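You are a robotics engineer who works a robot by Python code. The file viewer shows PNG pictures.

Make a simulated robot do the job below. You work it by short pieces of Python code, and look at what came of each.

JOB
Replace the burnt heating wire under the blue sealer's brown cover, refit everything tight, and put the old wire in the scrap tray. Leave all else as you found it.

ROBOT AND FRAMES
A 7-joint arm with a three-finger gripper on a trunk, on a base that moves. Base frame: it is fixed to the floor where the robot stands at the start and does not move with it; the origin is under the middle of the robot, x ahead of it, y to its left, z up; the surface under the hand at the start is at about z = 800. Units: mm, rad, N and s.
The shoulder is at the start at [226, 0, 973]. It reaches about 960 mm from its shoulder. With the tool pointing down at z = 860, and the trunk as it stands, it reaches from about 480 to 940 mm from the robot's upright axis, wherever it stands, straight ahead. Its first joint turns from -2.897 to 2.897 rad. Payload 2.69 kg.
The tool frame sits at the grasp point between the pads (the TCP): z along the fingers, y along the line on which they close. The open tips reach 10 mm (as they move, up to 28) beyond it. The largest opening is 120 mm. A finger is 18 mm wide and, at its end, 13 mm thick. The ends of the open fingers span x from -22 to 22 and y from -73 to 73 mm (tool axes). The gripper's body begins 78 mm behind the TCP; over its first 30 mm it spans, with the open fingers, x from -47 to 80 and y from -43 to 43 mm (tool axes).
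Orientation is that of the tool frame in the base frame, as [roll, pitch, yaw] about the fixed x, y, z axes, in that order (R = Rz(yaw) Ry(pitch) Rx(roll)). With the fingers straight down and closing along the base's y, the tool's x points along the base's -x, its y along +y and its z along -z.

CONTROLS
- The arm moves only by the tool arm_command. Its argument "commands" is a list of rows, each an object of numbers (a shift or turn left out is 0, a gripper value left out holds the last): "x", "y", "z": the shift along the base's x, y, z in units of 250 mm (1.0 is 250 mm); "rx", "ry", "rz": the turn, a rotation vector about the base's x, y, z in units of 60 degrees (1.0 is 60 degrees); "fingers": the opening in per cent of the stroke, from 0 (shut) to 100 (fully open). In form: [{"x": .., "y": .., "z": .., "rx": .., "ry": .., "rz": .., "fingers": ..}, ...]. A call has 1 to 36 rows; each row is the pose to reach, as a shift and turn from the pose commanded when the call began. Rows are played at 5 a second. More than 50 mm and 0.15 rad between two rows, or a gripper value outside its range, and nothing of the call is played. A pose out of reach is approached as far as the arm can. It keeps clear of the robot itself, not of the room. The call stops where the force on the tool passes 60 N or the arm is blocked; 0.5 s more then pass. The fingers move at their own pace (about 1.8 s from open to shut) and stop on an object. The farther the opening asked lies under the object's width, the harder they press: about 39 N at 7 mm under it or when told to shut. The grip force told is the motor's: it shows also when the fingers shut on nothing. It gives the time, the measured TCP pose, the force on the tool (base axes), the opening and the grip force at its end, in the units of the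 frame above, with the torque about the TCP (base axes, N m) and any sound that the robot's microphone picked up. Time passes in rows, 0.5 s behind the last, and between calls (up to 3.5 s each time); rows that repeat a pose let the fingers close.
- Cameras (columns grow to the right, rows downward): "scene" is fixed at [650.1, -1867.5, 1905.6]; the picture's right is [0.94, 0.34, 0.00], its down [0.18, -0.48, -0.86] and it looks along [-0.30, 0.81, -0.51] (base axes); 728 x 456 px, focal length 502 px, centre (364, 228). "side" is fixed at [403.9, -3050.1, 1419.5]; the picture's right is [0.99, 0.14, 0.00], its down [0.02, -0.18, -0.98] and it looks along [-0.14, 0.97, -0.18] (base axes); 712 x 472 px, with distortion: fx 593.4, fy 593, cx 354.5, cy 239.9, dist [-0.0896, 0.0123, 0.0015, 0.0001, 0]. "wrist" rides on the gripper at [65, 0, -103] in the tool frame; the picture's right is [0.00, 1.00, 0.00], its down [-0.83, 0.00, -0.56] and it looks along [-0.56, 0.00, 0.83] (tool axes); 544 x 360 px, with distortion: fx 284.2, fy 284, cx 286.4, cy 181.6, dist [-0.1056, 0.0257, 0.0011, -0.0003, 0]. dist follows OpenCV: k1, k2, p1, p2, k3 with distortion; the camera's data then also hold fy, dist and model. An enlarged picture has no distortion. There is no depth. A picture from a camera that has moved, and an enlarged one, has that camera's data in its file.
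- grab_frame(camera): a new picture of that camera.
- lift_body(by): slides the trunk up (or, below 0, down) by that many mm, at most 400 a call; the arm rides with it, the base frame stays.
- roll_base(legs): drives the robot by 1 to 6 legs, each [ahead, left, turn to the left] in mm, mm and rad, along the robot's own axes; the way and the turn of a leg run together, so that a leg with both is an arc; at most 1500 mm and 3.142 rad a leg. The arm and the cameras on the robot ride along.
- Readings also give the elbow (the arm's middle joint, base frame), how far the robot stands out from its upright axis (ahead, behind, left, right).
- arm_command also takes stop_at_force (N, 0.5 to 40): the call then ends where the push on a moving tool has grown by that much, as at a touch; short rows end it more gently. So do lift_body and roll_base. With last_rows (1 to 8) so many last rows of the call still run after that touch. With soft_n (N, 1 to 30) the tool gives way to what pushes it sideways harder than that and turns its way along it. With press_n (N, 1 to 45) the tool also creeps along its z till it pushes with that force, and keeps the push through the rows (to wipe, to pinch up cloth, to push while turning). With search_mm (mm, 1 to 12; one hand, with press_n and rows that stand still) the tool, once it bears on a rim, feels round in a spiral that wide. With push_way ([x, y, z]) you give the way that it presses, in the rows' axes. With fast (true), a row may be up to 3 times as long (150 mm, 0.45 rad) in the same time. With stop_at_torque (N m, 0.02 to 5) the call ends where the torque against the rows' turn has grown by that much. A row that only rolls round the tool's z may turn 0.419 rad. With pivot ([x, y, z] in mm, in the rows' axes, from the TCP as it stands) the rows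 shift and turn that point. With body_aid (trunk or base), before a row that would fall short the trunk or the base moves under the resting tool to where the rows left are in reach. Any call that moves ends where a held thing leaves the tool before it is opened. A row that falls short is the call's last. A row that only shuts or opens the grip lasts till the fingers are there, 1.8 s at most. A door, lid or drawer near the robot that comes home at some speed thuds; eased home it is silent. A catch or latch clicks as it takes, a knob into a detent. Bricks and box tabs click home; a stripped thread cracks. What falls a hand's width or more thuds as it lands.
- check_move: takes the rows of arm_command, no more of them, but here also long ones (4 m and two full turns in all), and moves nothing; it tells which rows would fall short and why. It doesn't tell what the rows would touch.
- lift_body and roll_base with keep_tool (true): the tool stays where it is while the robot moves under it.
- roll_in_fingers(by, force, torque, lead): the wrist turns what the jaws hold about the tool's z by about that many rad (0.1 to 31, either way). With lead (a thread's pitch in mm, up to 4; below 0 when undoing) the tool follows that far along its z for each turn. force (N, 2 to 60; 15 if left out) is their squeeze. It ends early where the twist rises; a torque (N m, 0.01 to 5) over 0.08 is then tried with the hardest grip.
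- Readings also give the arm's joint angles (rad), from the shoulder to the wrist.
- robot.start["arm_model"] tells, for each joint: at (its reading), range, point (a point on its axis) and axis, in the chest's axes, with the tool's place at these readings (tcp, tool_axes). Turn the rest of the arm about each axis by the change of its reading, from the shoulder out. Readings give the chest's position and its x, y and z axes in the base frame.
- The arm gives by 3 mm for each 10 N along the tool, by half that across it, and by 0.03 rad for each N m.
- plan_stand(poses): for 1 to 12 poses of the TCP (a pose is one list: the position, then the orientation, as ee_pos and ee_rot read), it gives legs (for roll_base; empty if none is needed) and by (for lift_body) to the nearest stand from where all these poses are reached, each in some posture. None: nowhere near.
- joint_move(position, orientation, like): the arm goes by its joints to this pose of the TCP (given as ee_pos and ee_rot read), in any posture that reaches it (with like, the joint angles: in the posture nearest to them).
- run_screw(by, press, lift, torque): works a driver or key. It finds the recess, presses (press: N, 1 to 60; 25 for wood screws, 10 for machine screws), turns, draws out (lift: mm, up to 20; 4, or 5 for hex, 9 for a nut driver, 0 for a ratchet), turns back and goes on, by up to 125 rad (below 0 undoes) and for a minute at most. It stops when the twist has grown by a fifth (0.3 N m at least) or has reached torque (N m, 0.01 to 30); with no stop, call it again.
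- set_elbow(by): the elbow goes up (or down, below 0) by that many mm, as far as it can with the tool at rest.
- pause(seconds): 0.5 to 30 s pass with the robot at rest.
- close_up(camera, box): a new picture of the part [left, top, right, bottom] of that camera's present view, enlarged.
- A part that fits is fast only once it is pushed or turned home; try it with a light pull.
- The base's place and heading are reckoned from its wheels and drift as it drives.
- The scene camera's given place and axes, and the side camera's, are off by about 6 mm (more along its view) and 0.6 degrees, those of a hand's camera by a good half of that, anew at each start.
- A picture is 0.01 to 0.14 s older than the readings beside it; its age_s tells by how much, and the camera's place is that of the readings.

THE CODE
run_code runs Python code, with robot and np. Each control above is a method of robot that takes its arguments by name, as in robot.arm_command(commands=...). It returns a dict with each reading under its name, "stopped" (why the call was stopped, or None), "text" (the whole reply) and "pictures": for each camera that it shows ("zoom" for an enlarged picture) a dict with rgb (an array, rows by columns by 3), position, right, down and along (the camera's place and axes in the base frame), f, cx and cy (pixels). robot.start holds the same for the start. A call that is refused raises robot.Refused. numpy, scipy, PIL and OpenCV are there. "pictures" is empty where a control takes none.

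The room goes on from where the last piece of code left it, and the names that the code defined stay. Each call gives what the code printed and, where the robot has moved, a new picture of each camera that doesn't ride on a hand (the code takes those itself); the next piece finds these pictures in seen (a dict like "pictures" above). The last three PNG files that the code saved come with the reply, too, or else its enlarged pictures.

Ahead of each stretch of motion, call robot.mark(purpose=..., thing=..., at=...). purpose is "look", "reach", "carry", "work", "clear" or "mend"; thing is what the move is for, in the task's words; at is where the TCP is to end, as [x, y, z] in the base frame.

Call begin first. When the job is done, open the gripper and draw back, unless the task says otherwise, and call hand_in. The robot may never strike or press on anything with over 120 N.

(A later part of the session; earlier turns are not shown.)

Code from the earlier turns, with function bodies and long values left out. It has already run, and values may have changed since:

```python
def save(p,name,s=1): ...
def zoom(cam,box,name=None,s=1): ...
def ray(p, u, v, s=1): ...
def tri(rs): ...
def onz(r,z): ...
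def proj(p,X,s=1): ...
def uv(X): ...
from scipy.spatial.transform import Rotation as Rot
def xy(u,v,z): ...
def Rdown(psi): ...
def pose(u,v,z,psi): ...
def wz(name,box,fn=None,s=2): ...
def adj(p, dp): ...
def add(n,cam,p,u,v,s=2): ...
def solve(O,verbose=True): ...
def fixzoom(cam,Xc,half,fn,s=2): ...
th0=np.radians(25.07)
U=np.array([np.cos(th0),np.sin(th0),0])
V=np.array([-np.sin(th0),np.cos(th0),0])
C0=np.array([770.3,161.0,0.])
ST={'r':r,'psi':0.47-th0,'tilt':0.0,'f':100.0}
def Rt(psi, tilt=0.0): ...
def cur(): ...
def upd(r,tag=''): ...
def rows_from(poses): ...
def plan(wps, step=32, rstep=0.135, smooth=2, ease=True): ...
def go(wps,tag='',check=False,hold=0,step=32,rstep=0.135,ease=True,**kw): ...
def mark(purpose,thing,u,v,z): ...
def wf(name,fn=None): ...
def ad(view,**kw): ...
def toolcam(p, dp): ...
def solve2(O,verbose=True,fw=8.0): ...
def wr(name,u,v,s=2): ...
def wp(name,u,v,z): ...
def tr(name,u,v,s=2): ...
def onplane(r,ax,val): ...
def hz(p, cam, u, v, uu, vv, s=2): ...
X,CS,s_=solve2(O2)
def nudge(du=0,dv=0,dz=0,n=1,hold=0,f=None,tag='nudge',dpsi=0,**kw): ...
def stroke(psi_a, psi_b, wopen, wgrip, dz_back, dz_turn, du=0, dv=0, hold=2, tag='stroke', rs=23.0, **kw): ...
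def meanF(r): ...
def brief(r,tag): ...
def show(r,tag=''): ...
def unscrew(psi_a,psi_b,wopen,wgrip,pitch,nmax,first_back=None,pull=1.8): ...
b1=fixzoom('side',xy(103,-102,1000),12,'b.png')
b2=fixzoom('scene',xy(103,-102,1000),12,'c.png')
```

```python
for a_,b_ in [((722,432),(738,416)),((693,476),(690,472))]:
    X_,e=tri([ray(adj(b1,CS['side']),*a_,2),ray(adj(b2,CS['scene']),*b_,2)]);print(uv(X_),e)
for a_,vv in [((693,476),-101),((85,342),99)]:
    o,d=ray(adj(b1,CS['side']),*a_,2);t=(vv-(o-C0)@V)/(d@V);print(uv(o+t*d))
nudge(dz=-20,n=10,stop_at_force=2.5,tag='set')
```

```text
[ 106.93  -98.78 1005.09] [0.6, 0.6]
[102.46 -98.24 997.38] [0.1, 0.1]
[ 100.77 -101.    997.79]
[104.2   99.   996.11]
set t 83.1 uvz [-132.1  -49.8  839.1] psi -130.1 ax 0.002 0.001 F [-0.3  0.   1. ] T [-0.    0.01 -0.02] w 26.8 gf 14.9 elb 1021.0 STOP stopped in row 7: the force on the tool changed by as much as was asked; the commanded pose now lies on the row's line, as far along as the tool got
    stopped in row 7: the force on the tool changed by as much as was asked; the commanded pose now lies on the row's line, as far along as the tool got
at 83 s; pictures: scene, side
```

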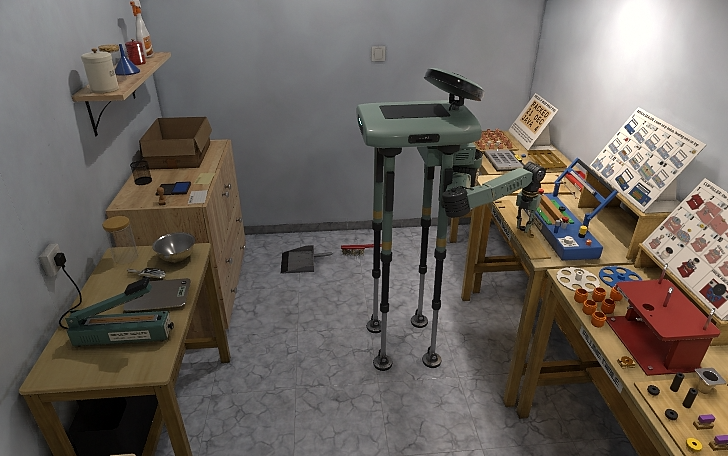

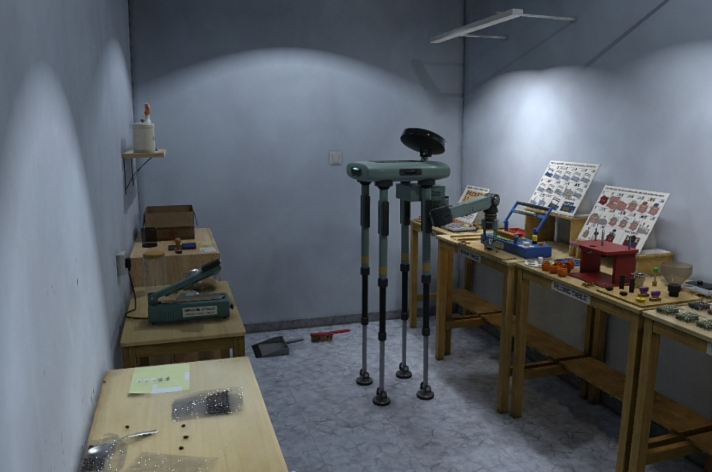

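```python
PL={'blkF':(uv(cur()[0]),np.degrees(ST['psi']),0.0)}
def gp(u,v,z,psi,tilt,w,gz=23.0):
    # TCP waypoint such that the tool point (0,0,gz) lies over (u,v); z is the TCP height
    o=Rt(np.radians(psi),np.radians(tilt)).apply([0,0,gz]);return (u-o@U,v-o@V,z,psi,tilt,w)
def fing(w,tag='fingers',n=1):
    r=robot.arm_command(commands=[{'fingers':w/1.2}]*n);ST['f']=w/1.2;return upd(r,tag)
def go2(w,wps,**kw):
    # first set the fingers in place, then move, in one call
    ST['f']=w/1.2;poses,end,f=plan(wps,kw.pop('step',32),kw.pop('rstep',0.135));tag=kw.pop('tag','')
    rows=[{'fingers':w/1.2}]+rows_from(poses);assert len(rows)<=36,len(rows)
    r=robot.arm_command(commands=rows,**kw);ST['psi']=end[3];ST['tilt']=end[4];ST['f']=f;return upd(r,tag)
mark('reach','rear black nut',49,-1,898)
go2(35,[(-132,-49.8,875,-130,0,35),(-115,-42,925,-118,0,35),(-40,-20,942,-100,3,35),gp(42,-2,935,-96,4.6,35),gp(49.2,-0.9,918,-96,4.6,35)],tag='toB',step=28)
wf('G','a.png');wz('G1',[200,75,380,195],'b.png');s1=fixzoom('side',xy(60,0,960),30,'c.png')
```

```text
toB t 86.4 uvz [ 50.6  -0.2 920.6] psi -96.0 ax -0.009 -0.077 F [0.1 0.3 0.6] T [0.   0.03 0.  ] w 35.5 gf 0.0 elb 1097.6
at 86 s; pictures: scene, side, a.png, b.png, c.png
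```

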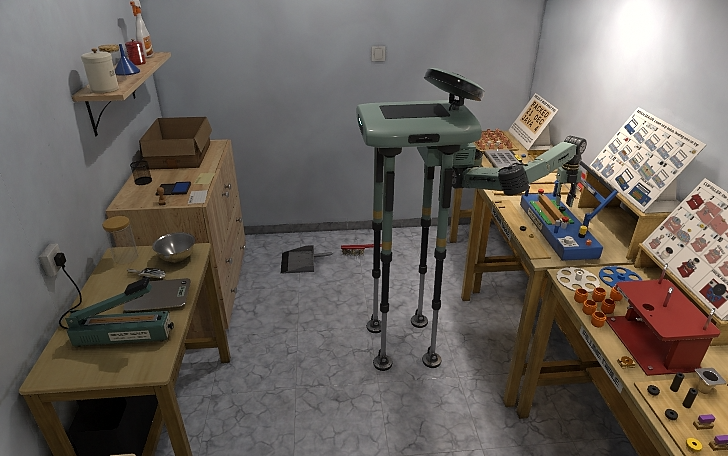

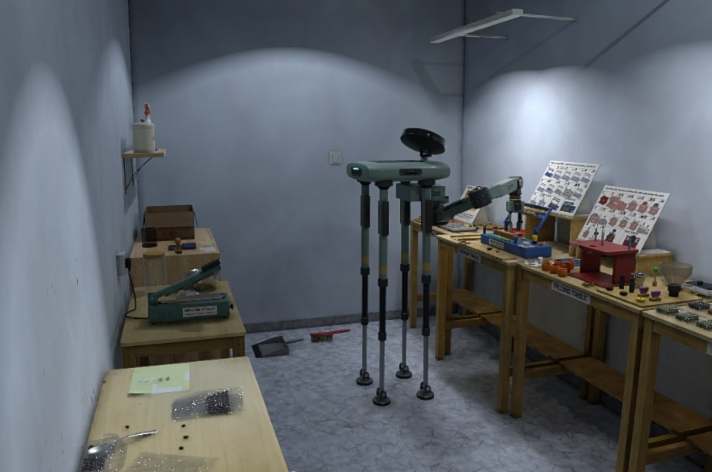

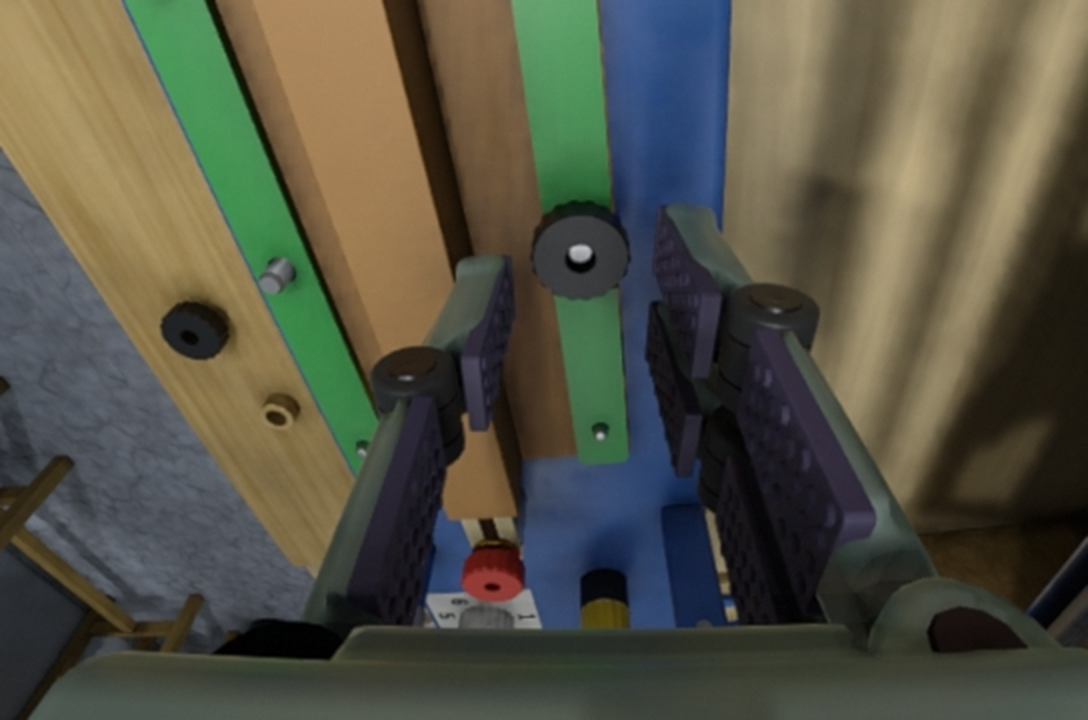

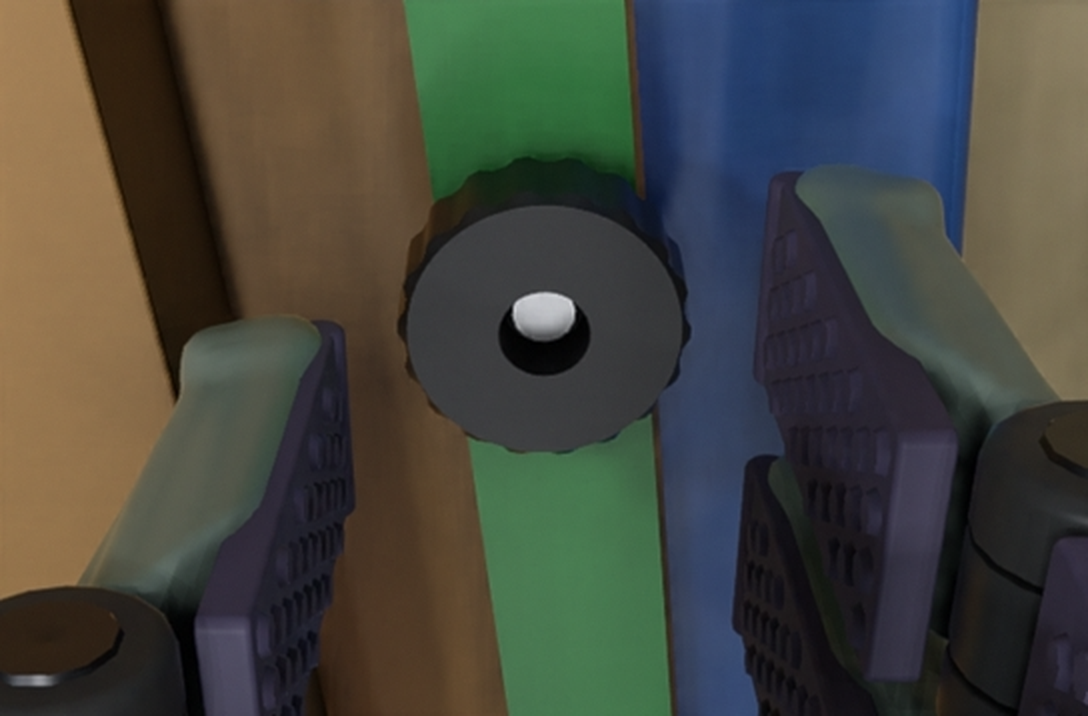

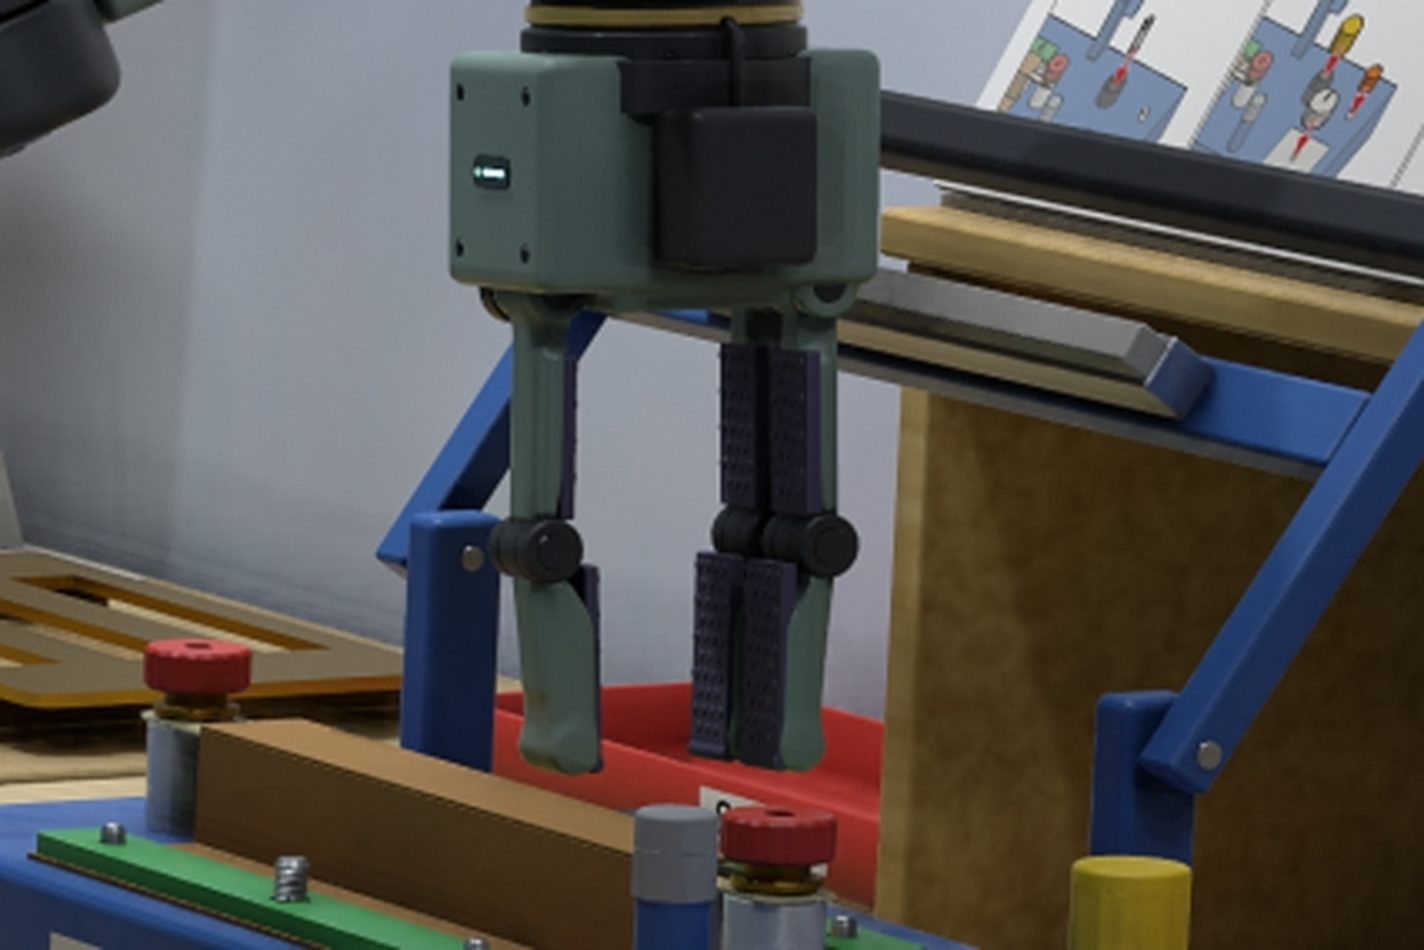

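```python
wz('G2',[65,115,215,225]);wz('G3',[205,195,340,310])
nb=wp('G1',544,336,879.3);print(nb)
go([gp(nb[0],nb[1],912,-96,4.6,35),gp(nb[0],nb[1],898.5,-96,4.6,35)],'down',step=7,stop_at_force=8)
def stroke(psi_a,psi_b,wopen,wgrip,dz_back,dz_turn,du=0,dv=0,hold=2,tag='stroke',rs=23.0,rs_turn=None,**kw):
    p=np.degrees(ST['psi']);rows=[];d=(du*U+dv*V)
    o=-Rt(ST['psi'],ST['tilt']).apply([0,0,23.]);o[2]=0
    def row(ps,z,w,lat=1):
        e=d*lat+Rot.from_rotvec([0,0,np.radians(ps-p)]).apply(o)-o
        rows.append(dict(x=float(e[0]/250),y=float(e[1]/250),z=float(z/250),rz=float((ps-p)/60),fingers=float(w/1.2)))
    if abs(psi_a-p)>3:
        row(p,0,wopen,0)
        n=int(np.ceil(abs(psi_a-p)/rs))
        for k in range(1,n+1): row(p+(psi_a-p)*k/n,dz_back*k/n,wopen,k/n)
        row(psi_a,dz_back,wopen)
    else: psi_a=p
    row(psi_a,dz_back,wgrip)
    n=int(np.ceil(abs(psi_b-psi_a)/(rs_turn or rs)))
    for k in range(1,n+1): row(psi_a+(psi_b-psi_a)*k/n,dz_back+dz_turn*k/n,wgrip)
    rows+=[rows[-1]]*hold
    r=robot.arm_command(commands=rows,**kw);ST['psi']=np.radians(psi_b);ST['f']=wgrip/1.2
    return upd(r,tag)
assert ST['r']['stopped'] is None
mark('work','rear black nut',49.2,-1,907)
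stroke(-96,6,34,15,0,1.8,rs=8,tag='break')
print(ST['r']['joint angles'])
wz('t',[200,75,380,195],'a.png');s1=fixzoom('side',xy(60,0,960),30,'b.png')
```

```text
[ 50.43  -1.75 879.3 ]
down t 87.9 uvz [ 51.9   0.8 898. ] psi -96.0 ax -0.009 -0.079 F [-0.  -0.8  0.7] T [ 0.   -0.01 -0.02] w 35.5 gf 0.0 elb 1091.6 
break t 91.9 uvz [ 48.6  -2.3 898.6] psi 6.1 ax 0.082 0.007 F [ 3.4 -0.4  0.2] T [ 0.03 -0.01 -0.02] w 26.9 gf 39.0 elb 1031.7 
[1.485, 1.703, -1.203, 2.035, -1.323, 1.763, -2.611]
at 92 s; pictures: scene, side, a.png, b.png
```

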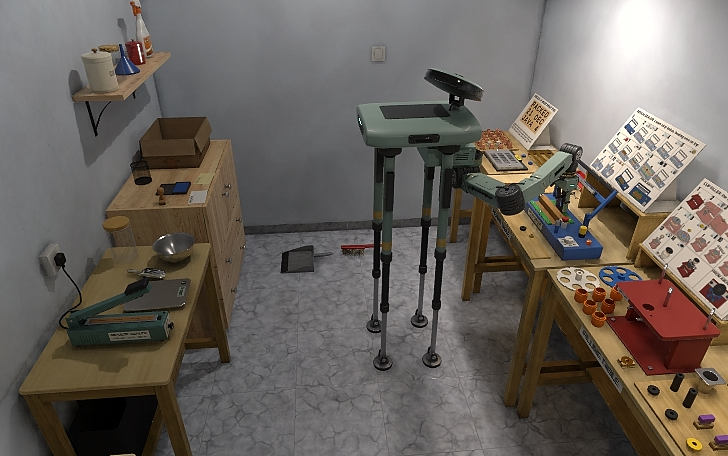

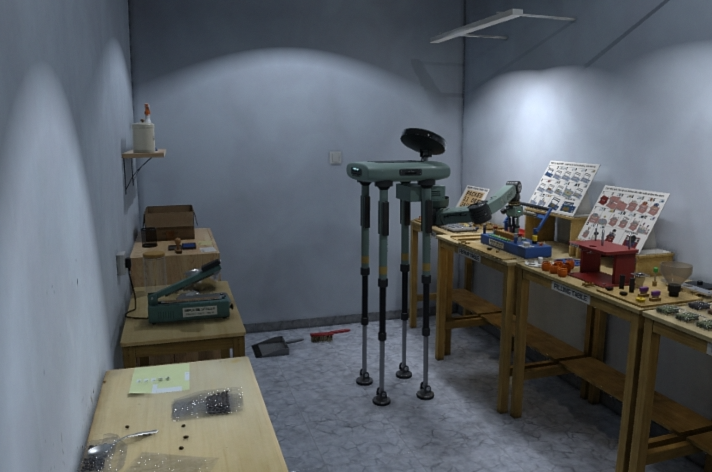

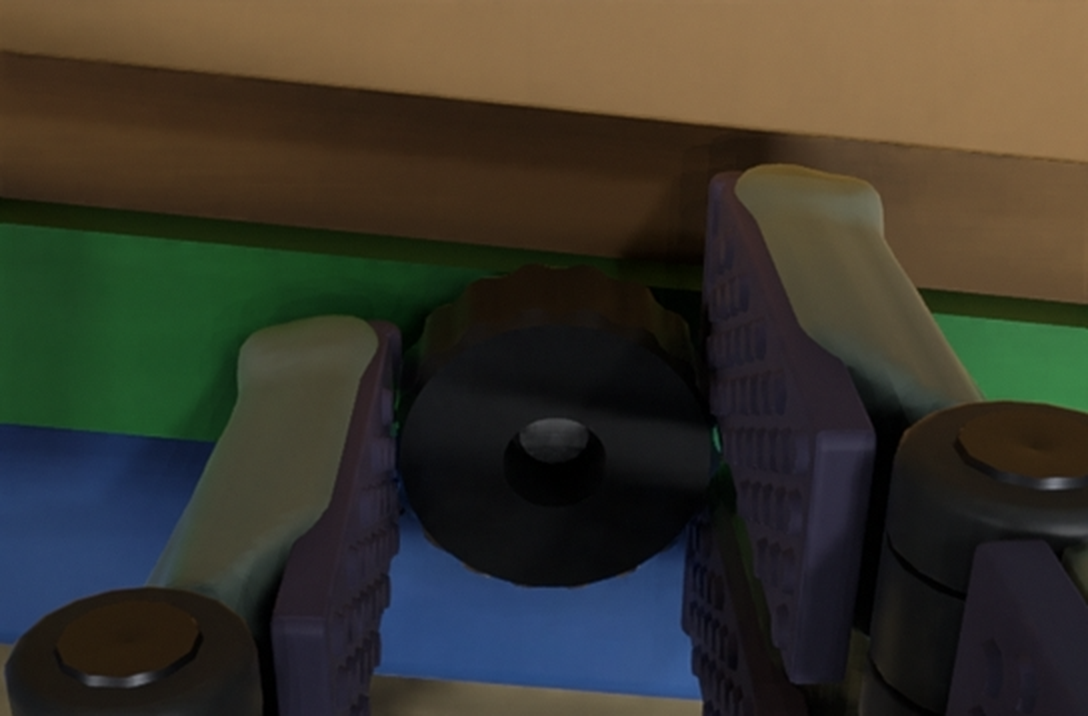

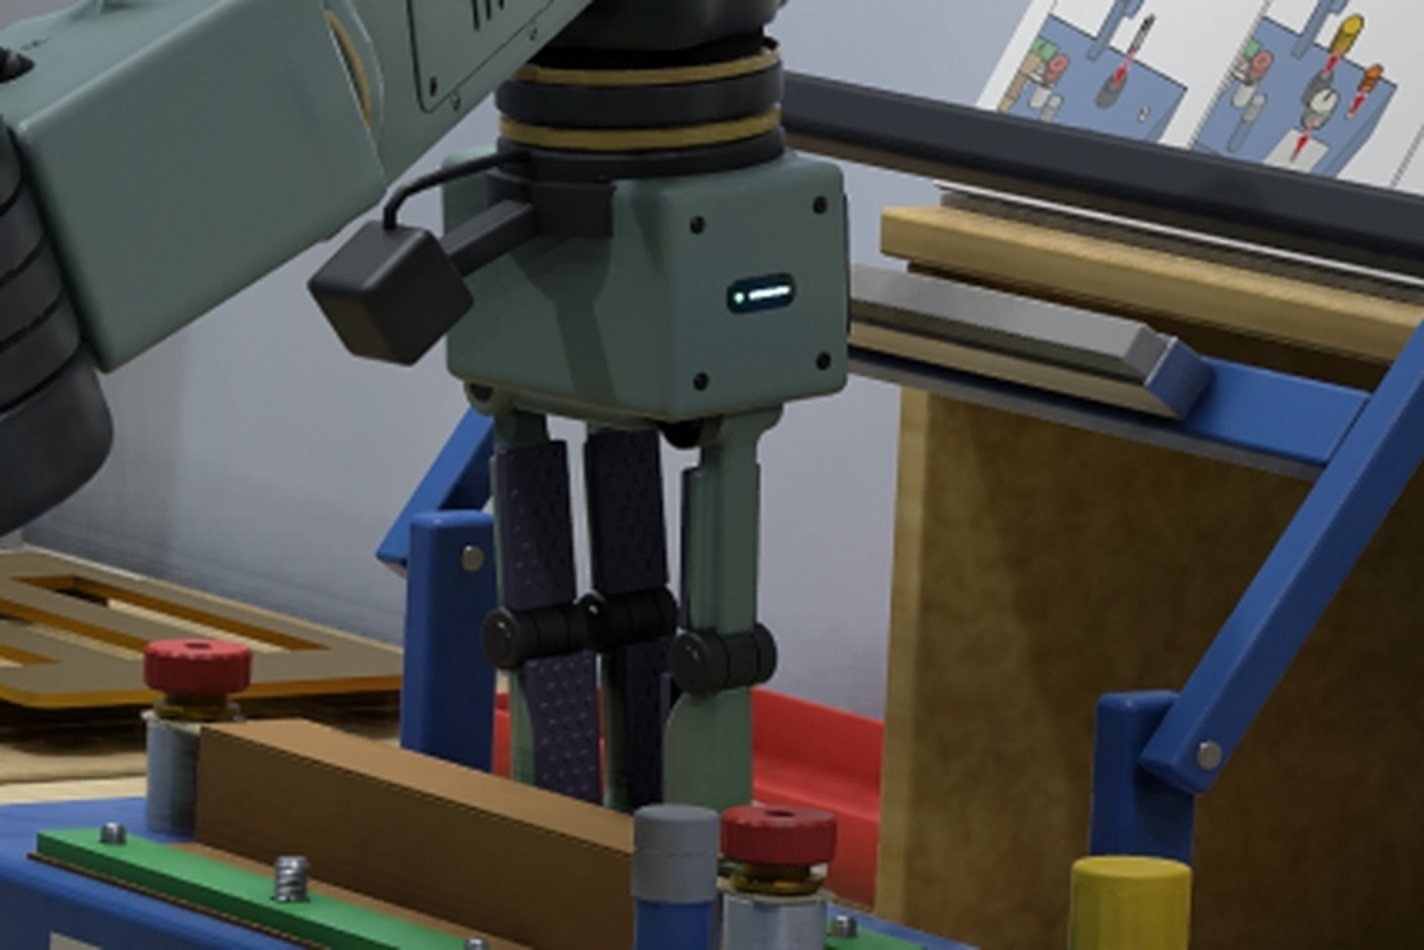

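```python
def run_up(psi_a,psi_b,wopen,wgrip,pitch,n,first_back=0,**kw):
    step=pitch*abs(psi_b-psi_a)/360
    for i in range(n):
        F=meanF(ST['r']);du,dv=np.clip(F[:2]*0.15*0.3,-0.3,0.3)
        r=stroke(psi_a,psi_b,wopen,wgrip,first_back if i==0 else 0,step,du,dv,hold=0,tag='r%d'%i,**kw)
        if r['stopped']: return False
    return True
try:
    ok=run_up(-98,12,34,23,2.0,11,first_back=-1.0)
except robot.Refused as e: print('refused',e)
wz('t',[200,75,380,195],'a.png')
```

```text
r0 t 95.7 uvz [ 48.2  -1.6 897.5] psi 12.2 ax 0.080 0.019 F [-0.1  2.9 -2. ] T [-0.03  0.01 -0.04] w 26.9 gf 14.9 elb 1032.6 
r1 t 99.4 uvz [ 48.9  -1.6 899.2] psi 11.7 ax 0.075 0.016 F [-3.   0.2 -0.7] T [ 0.01  0.06 -0.02] w 26.9 gf 15.3 elb 1033.2 
r2 t 103.6 uvz [ 49.   -1.6 899.4] psi 11.9 ax 0.078 0.019 F [ 0.3 -0.7  0.2] T [-0.01  0.03 -0.02] w 26.9 gf 15.2 elb 1034.5 
r3 t 107.7 uvz [ 49.3  -1.7 900.1] psi 12.4 ax 0.087 0.021 F [ 3.7 -1.6  0.7] T [-0.   -0.05  0.01] w 26.9 gf 15.3 elb 1037.2 
r4 t 111.6 uvz [ 48.8  -1.5 900.6] psi 11.9 ax 0.080 0.019 F [ 0.3 -0.6  0.2] T [ 0.05 -0.    0.02] w 26.9 gf 15.3 elb 1038.7 
r5 t 116.1 uvz [ 48.3  -1.6 900.5] psi 11.7 ax 0.076 0.015 F [-0.3 -0.9  0.2] T [-0.    0.04 -0.01] w 26.9 gf 14.7 elb 1039.6 
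r6 t 119.9 uvz [ 48.5  -2.  903.2] psi 12.0 ax 0.079 0.014 F [0.3 0.1 2.2] T [-0.02 -0.   -0.05] w 26.9 gf 15.2 elb 1038.6 
r7 t 124.2 uvz [ 48.   -2.  903.4] psi 12.1 ax 0.078 0.016 F [ 0.4 -3.2  2.4] T [-0.   -0.01  0.01] w 26.9 gf 15.2 elb 1040.7 
r8 t 128.4 uvz [ 48.2  -2.1 902.7] psi 12.1 ax 0.071 0.020 F [-2.9  0.2  0.1] T [-0.09  0.06 -0.02] w 26.9 gf 14.6 elb 1040.9 
r9 t 133.0 uvz [ 48.8  -1.9 903. ] psi 11.9 ax 0.077 0.017 F [-1.2  0.8 -3.3] T [0.02 0.   0.01] w 27.1 gf 18.0 elb 1042.6 
r10 t 137.3 uvz [ 49.2  -2.3 905.1] psi 11.9 ax 0.081 0.017 F [ 0.2 -0.8  2.4] T [0.   0.01 0.07] w 26.8 gf 18.2 elb 1038.3
at 137 s; pictures: scene, side, a.png
```

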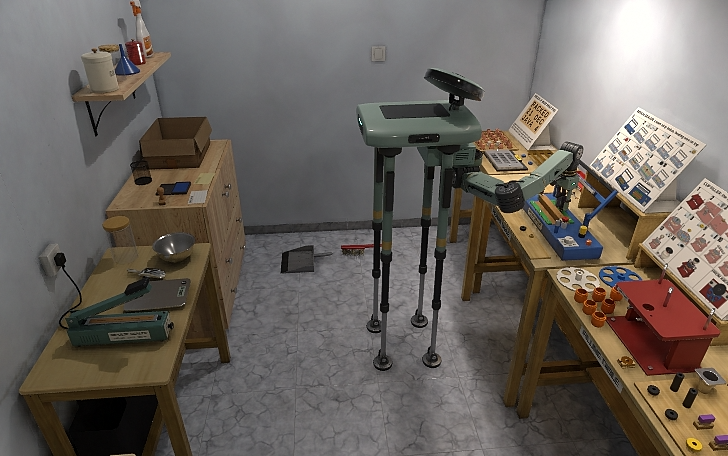

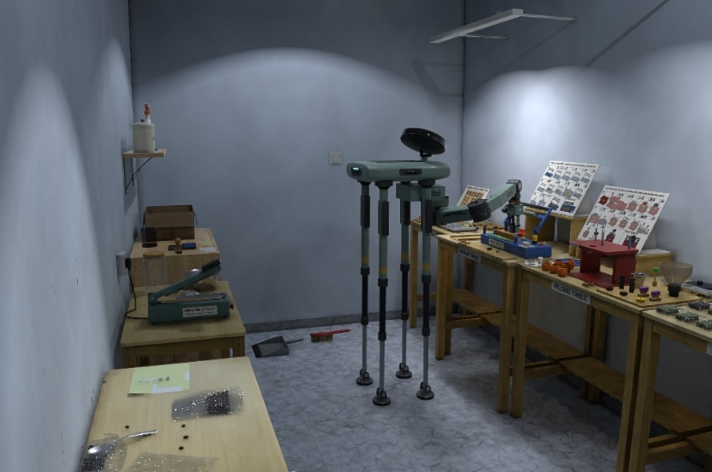

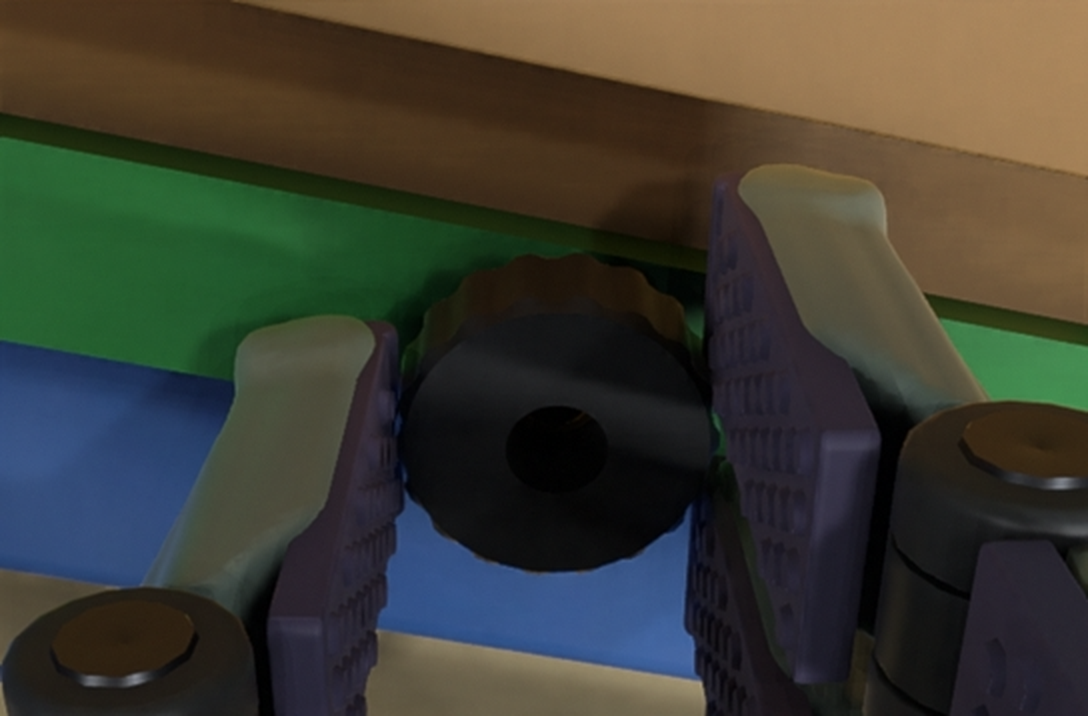

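```python
n=unscrew(-98,12,34,23,2.0,5,first_back=-1.0,pull=2.2)
wz('t',[200,75,380,195],'a.png');s1=fixzoom('scene',xy(49,0,885),14,'b.png')
```

```text
u0 t 141.5 uvz [ 48.2  -1.8 903.8] psi 12.0 ax 0.079 0.018 F [ 1.3  0.5 -6.3] T [ 0.04 -0.01 -0.02] w 27.2 gf 18.3 elb 1038.3 
u1 t 146.0 uvz [ 48.9  -1.1 908. ] psi 12.0 ax 0.079 0.019 F [ 0.2 -0.8  0.4] T [-0.02  0.01 -0.02] w 27.2 gf 18.7 elb 1040.6
at 146 s; pictures: scene, side, a.png, b.png
```

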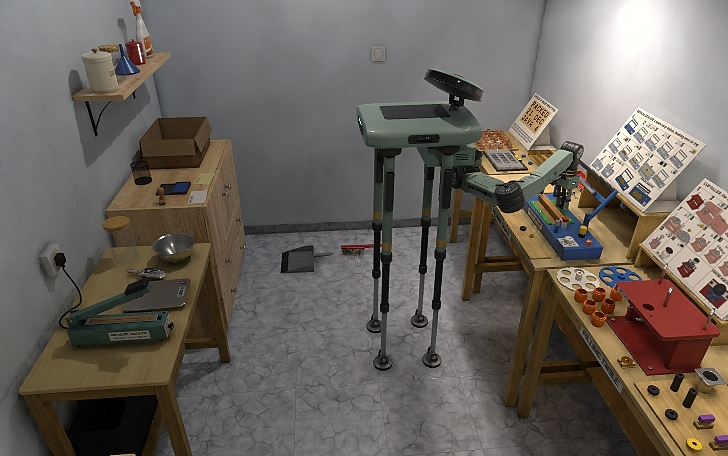

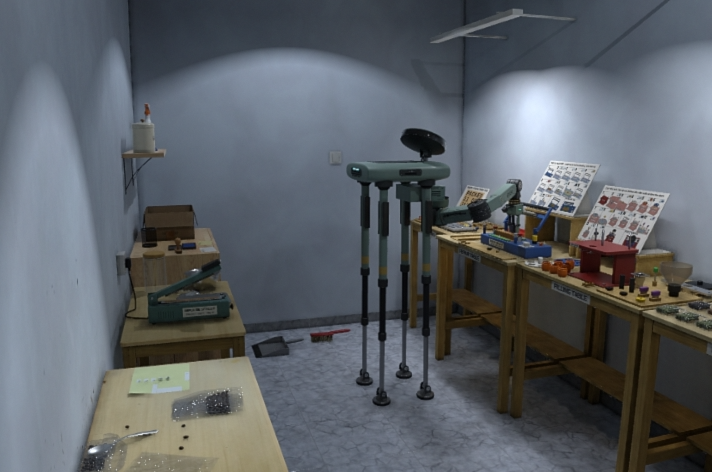

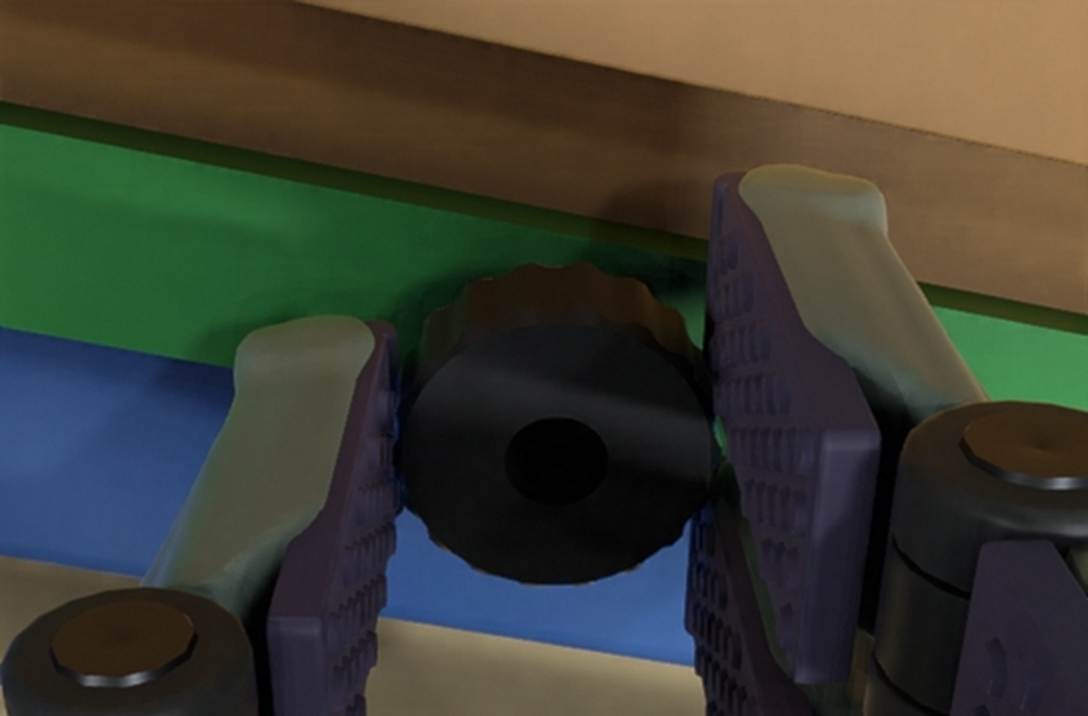

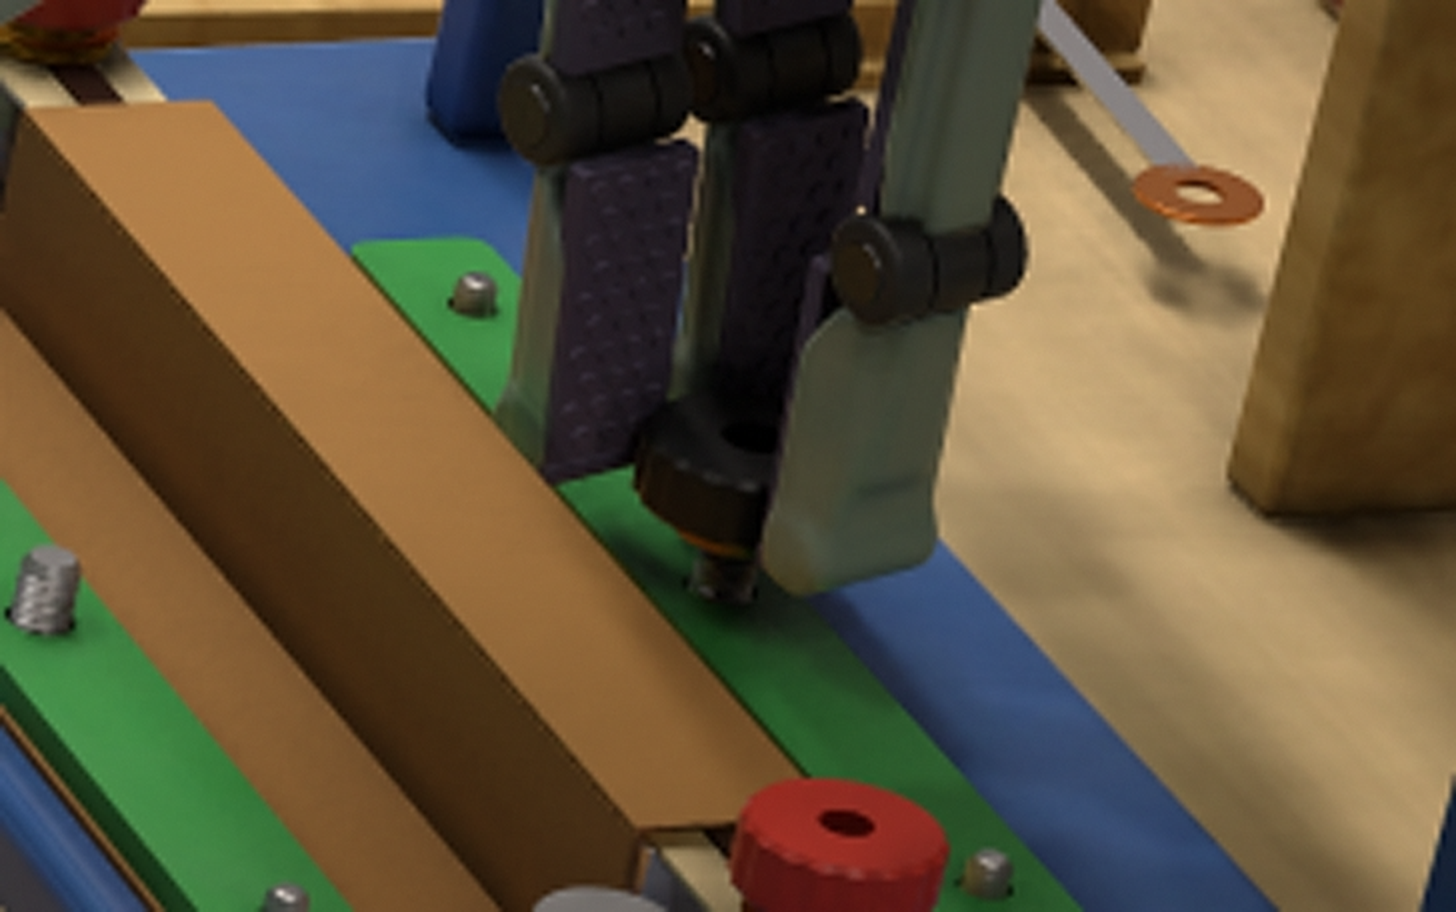

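```python
mark('carry','rear black nut',-132,5,839)
p=uv(cur()[0])
go([(p[0]-0.3,p[1],922,12,4.6,None),(30,0,938,2,4.6,None),(-90,4,935,-62,4.6,None),(-128,5,895,-85,4.6,None),(-131,6,848,-90,4.6,None)],'carry',step=28)
nudge(dz=-14,n=8,stop_at_force=2.5,tag='set')
wz('t',[200,75,380,195],'a.png')
```

```text
carry t 149.8 uvz [-132.5    5.6  846.3] psi -90.0 ax 0.002 -0.080 F [ 0.3  0.5 -0.6] T [ 0.01  0.03 -0.03] w 27.2 gf 17.6 elb 1096.5 
set t 151.5 uvz [-131.     5.7  841.4] psi -89.8 ax 0.001 -0.080 F [ 0.2  0.  -0.1] T [ 0.01 -0.04  0.01] w 27.2 gf 18.1 elb 1095.8 STOP stopped in row 6: the force on the tool changed by as much as was asked; the commanded pose now lies on the row's line, as far along as the tool got
    stopped in row 6: the force on the tool changed by as much as was asked; the commanded pose now lies on the row's line, as far along as the tool got
at 152 s; pictures: scene, side, a.png
```

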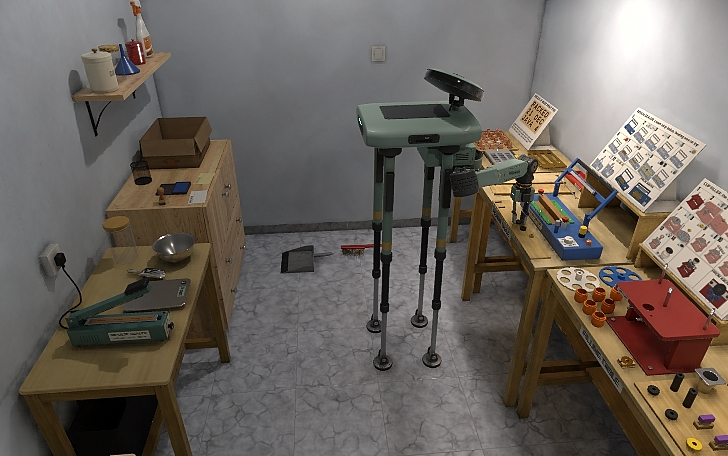

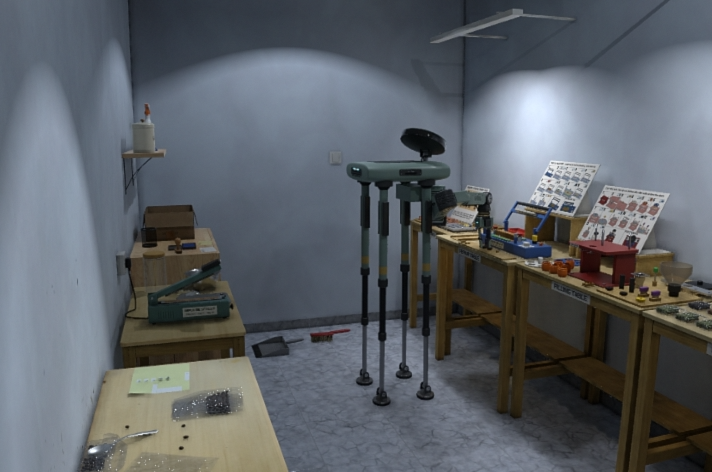

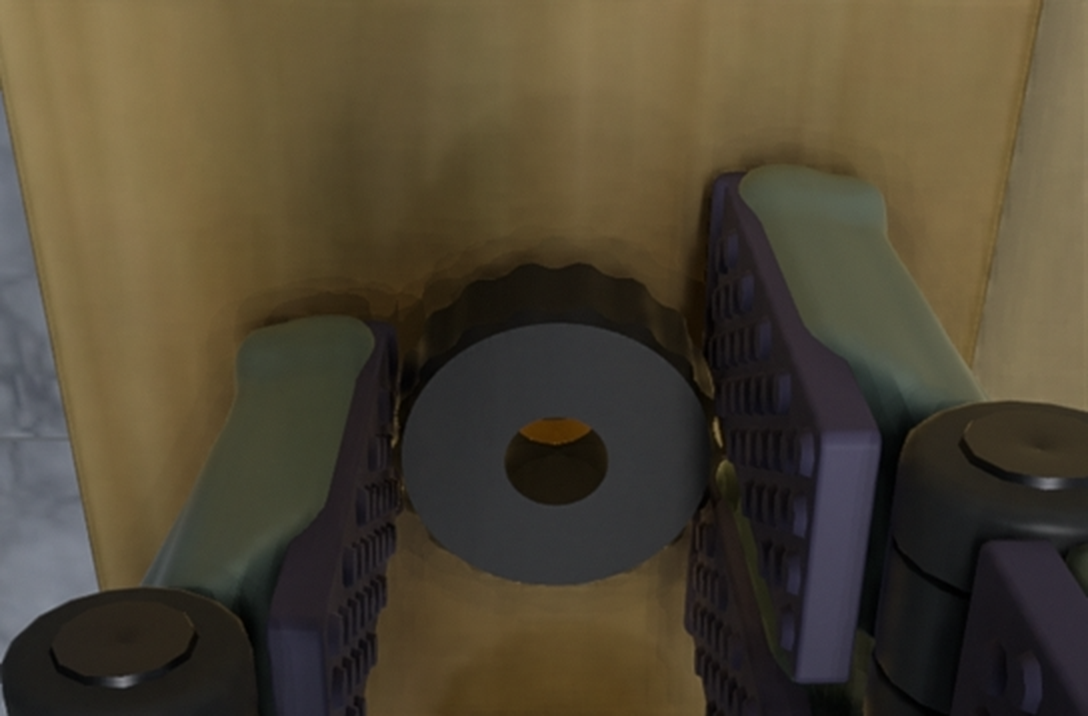

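```python
PL['blkB']=(uv(cur()[0]),np.degrees(ST['psi']),4.6)
for u,v in [(475,10),(475,100),(478,520),(720,10),(706,100),(622,530)]: print(wp('B',u,v,812))
mark('reach','front green bar',-44.7,-1,888)
go2(35,[(-131,5.7,870,-90,4.6,35),(-118,4,912,-90,2,33),(-58,0,920,-90,0,29),(-45,-1,908,-90,0,29)],tag='toBar',step=26)
wf('H','a.png');wz('H1',[200,90,380,260],'b.png')
```

```text
[-101.13  283.59  812.  ]
[-62.58 281.94 812.  ]
[231.39 266.96 812.  ]
[-105.57  392.45  812.  ]
[-66.85 391.62 812.  ]
[238.57 376.76 812.  ]
toBar t 154.2 uvz [-45.8  -1.8 907.5] psi -89.9 ax 0.002 0.002 F [-0.4 -0.5  0.3] T [ 0.02 -0.01 -0.01] w 29.0 gf 0.0 elb 1107.3
at 154 s; pictures: scene, side, a.png, b.png
```

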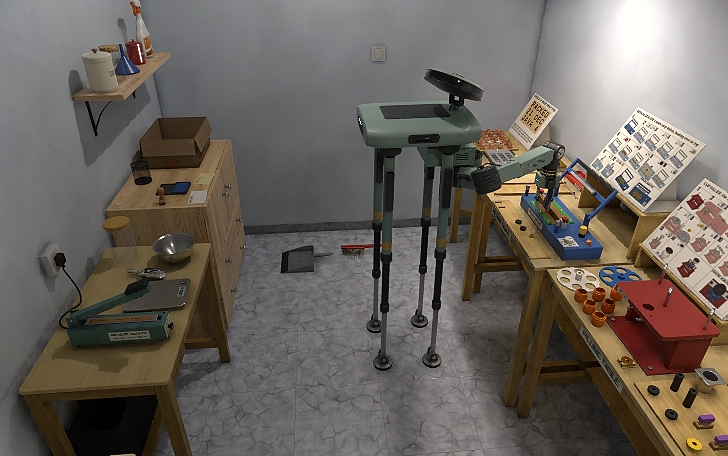

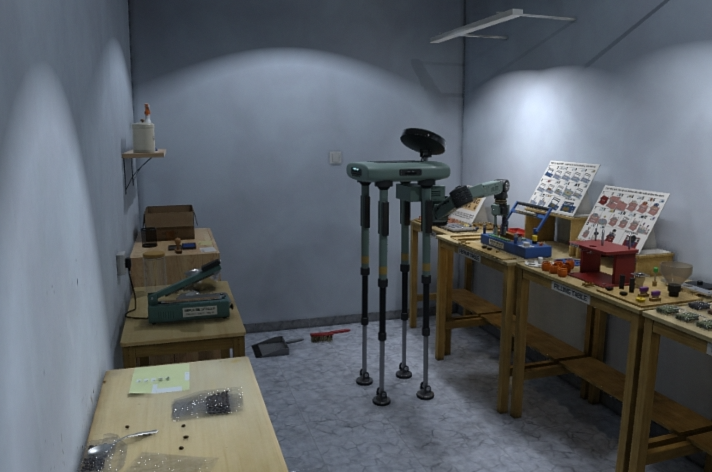

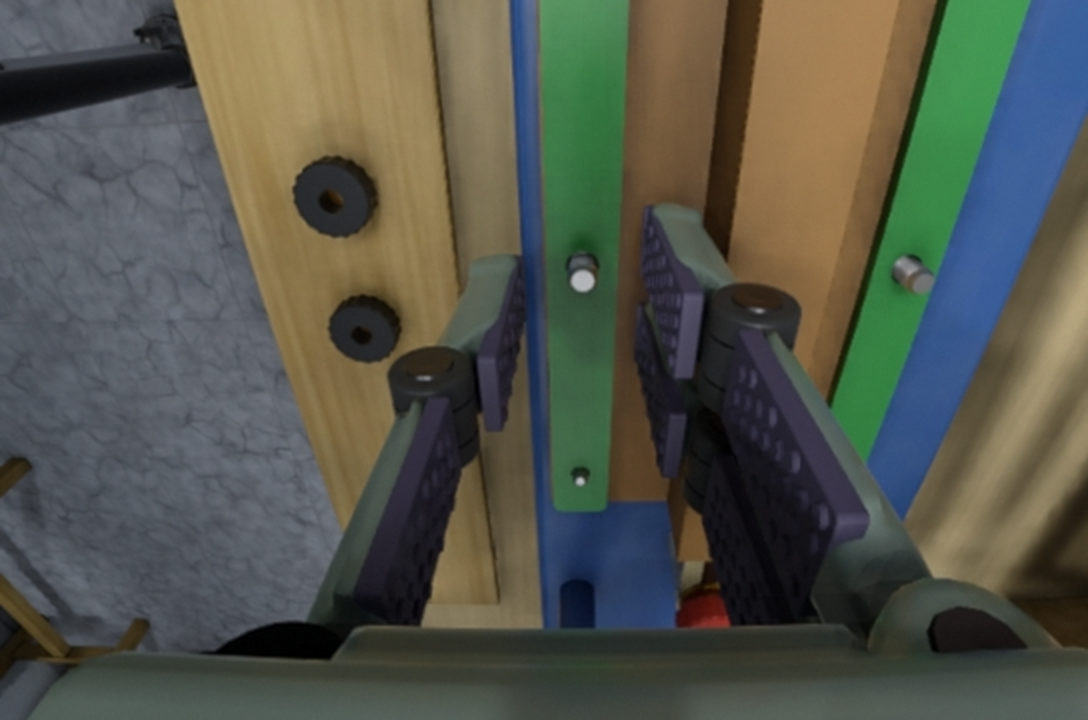

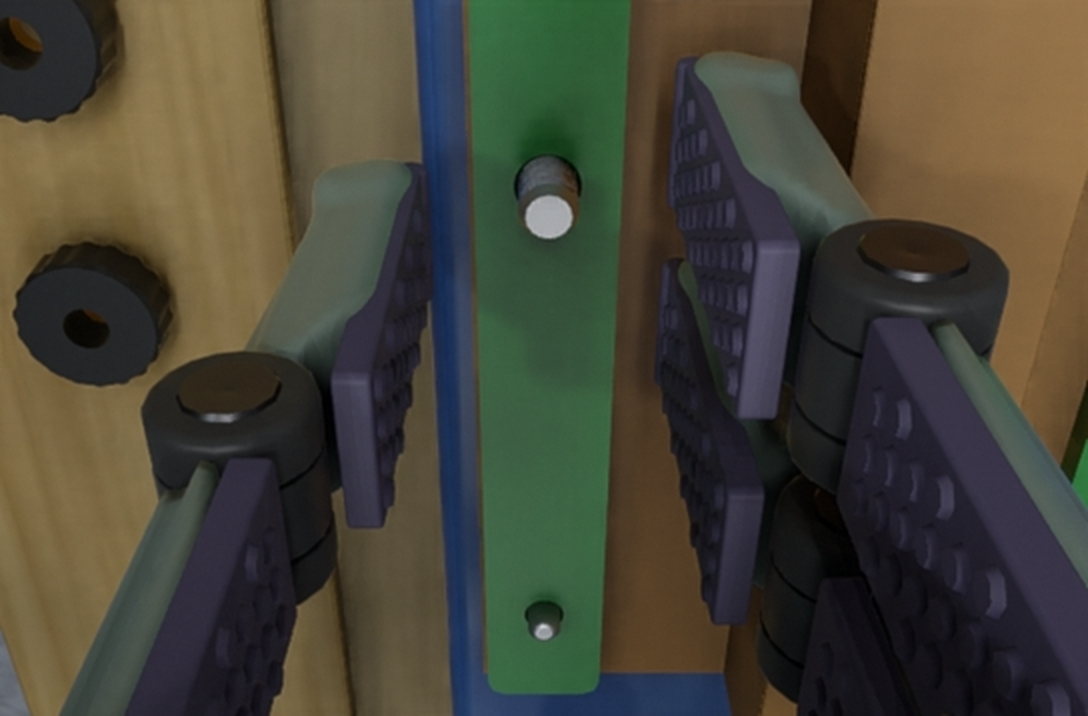

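```python
sF=wp('H1',549,217,876.3);pF=wp('H1',544,632,869.1);print(sF,pF,np.degrees(np.arctan2(pF[0]-sF[0],sF[1]-pF[1])))
print('bar edges',wp('H1',473,190,865),wp('H1',623,190,865),'hole',wp('H1',515,187,865),wp('H1',581,187,865),wp('H1',525,620,865),wp('H1',563,620,865))
print('nuts',wp('H',331,200,821),wp('H',360,335,821))
go([(sF[0],sF[1],897,-90,0,28),(sF[0],sF[1],884.5,-90,0,28)],'down',step=3.5,stop_at_force=3)
```

```text
[-44.47  -0.97 876.3 ] [-44.04 -81.53 869.1 ] 0.30604576078741785
bar edges [-54.55  -2.43 865.  ] [-34.33  -2.31 865.  ] hole [-48.89  -1.96 865.  ] [-40.    -1.91 865.  ] [-47.27 -82.83 865.  ] [-40.7  -82.79 865.  ]
nuts [-130.88    3.78  821.  ] [-131.16  -50.73  821.  ]
down t 156.3 uvz [-43.5  -0.5 889.7] psi -90.0 ax 0.002 -0.007 F [-0.5 -0.3  1.1] T [-0.02  0.02  0.03] w 28.2 gf 0.1 elb 1101.7 STOP stopped in row 8: the force on the tool changed by as much as was asked; the commanded pose now lies on the row's line, as far along as the tool got
    stopped in row 8: the force on the tool changed by as much as was asked; the commanded pose now lies on the row's line, as far along as the tool got
at 156 s; pictures: scene, side
```

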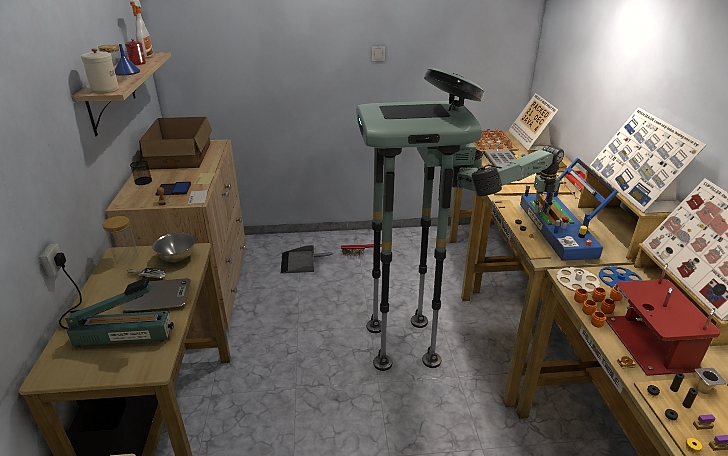

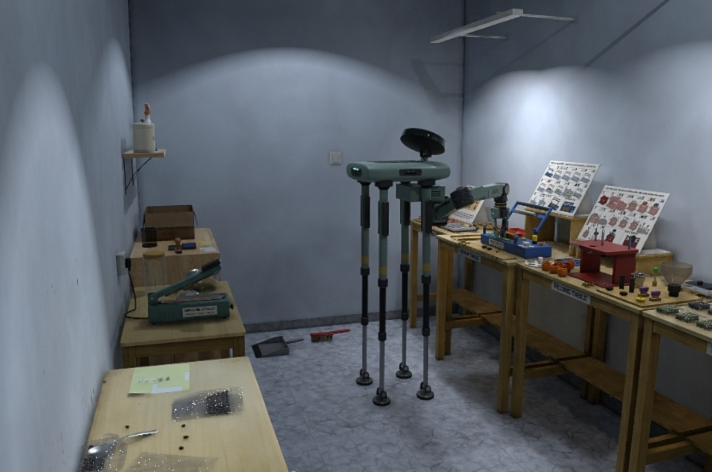

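```python
nudge(-0.6,0,0,f=14,hold=2,tag='grip')
wz('I1',[200,90,380,280],'a.png');s1=fixzoom('side',xy(-45,0,875),14,'b.png')
```

```text
grip t 157.4 uvz [-43.5  -1.5 891.1] psi -89.9 ax -0.008 -0.006 F [ 0.3 -0.   0.2] T [ 0.03 -0.   -0.01] w 19.9 gf 29.6 elb 1104.2
at 157 s; pictures: scene, side, a.png, b.png
```

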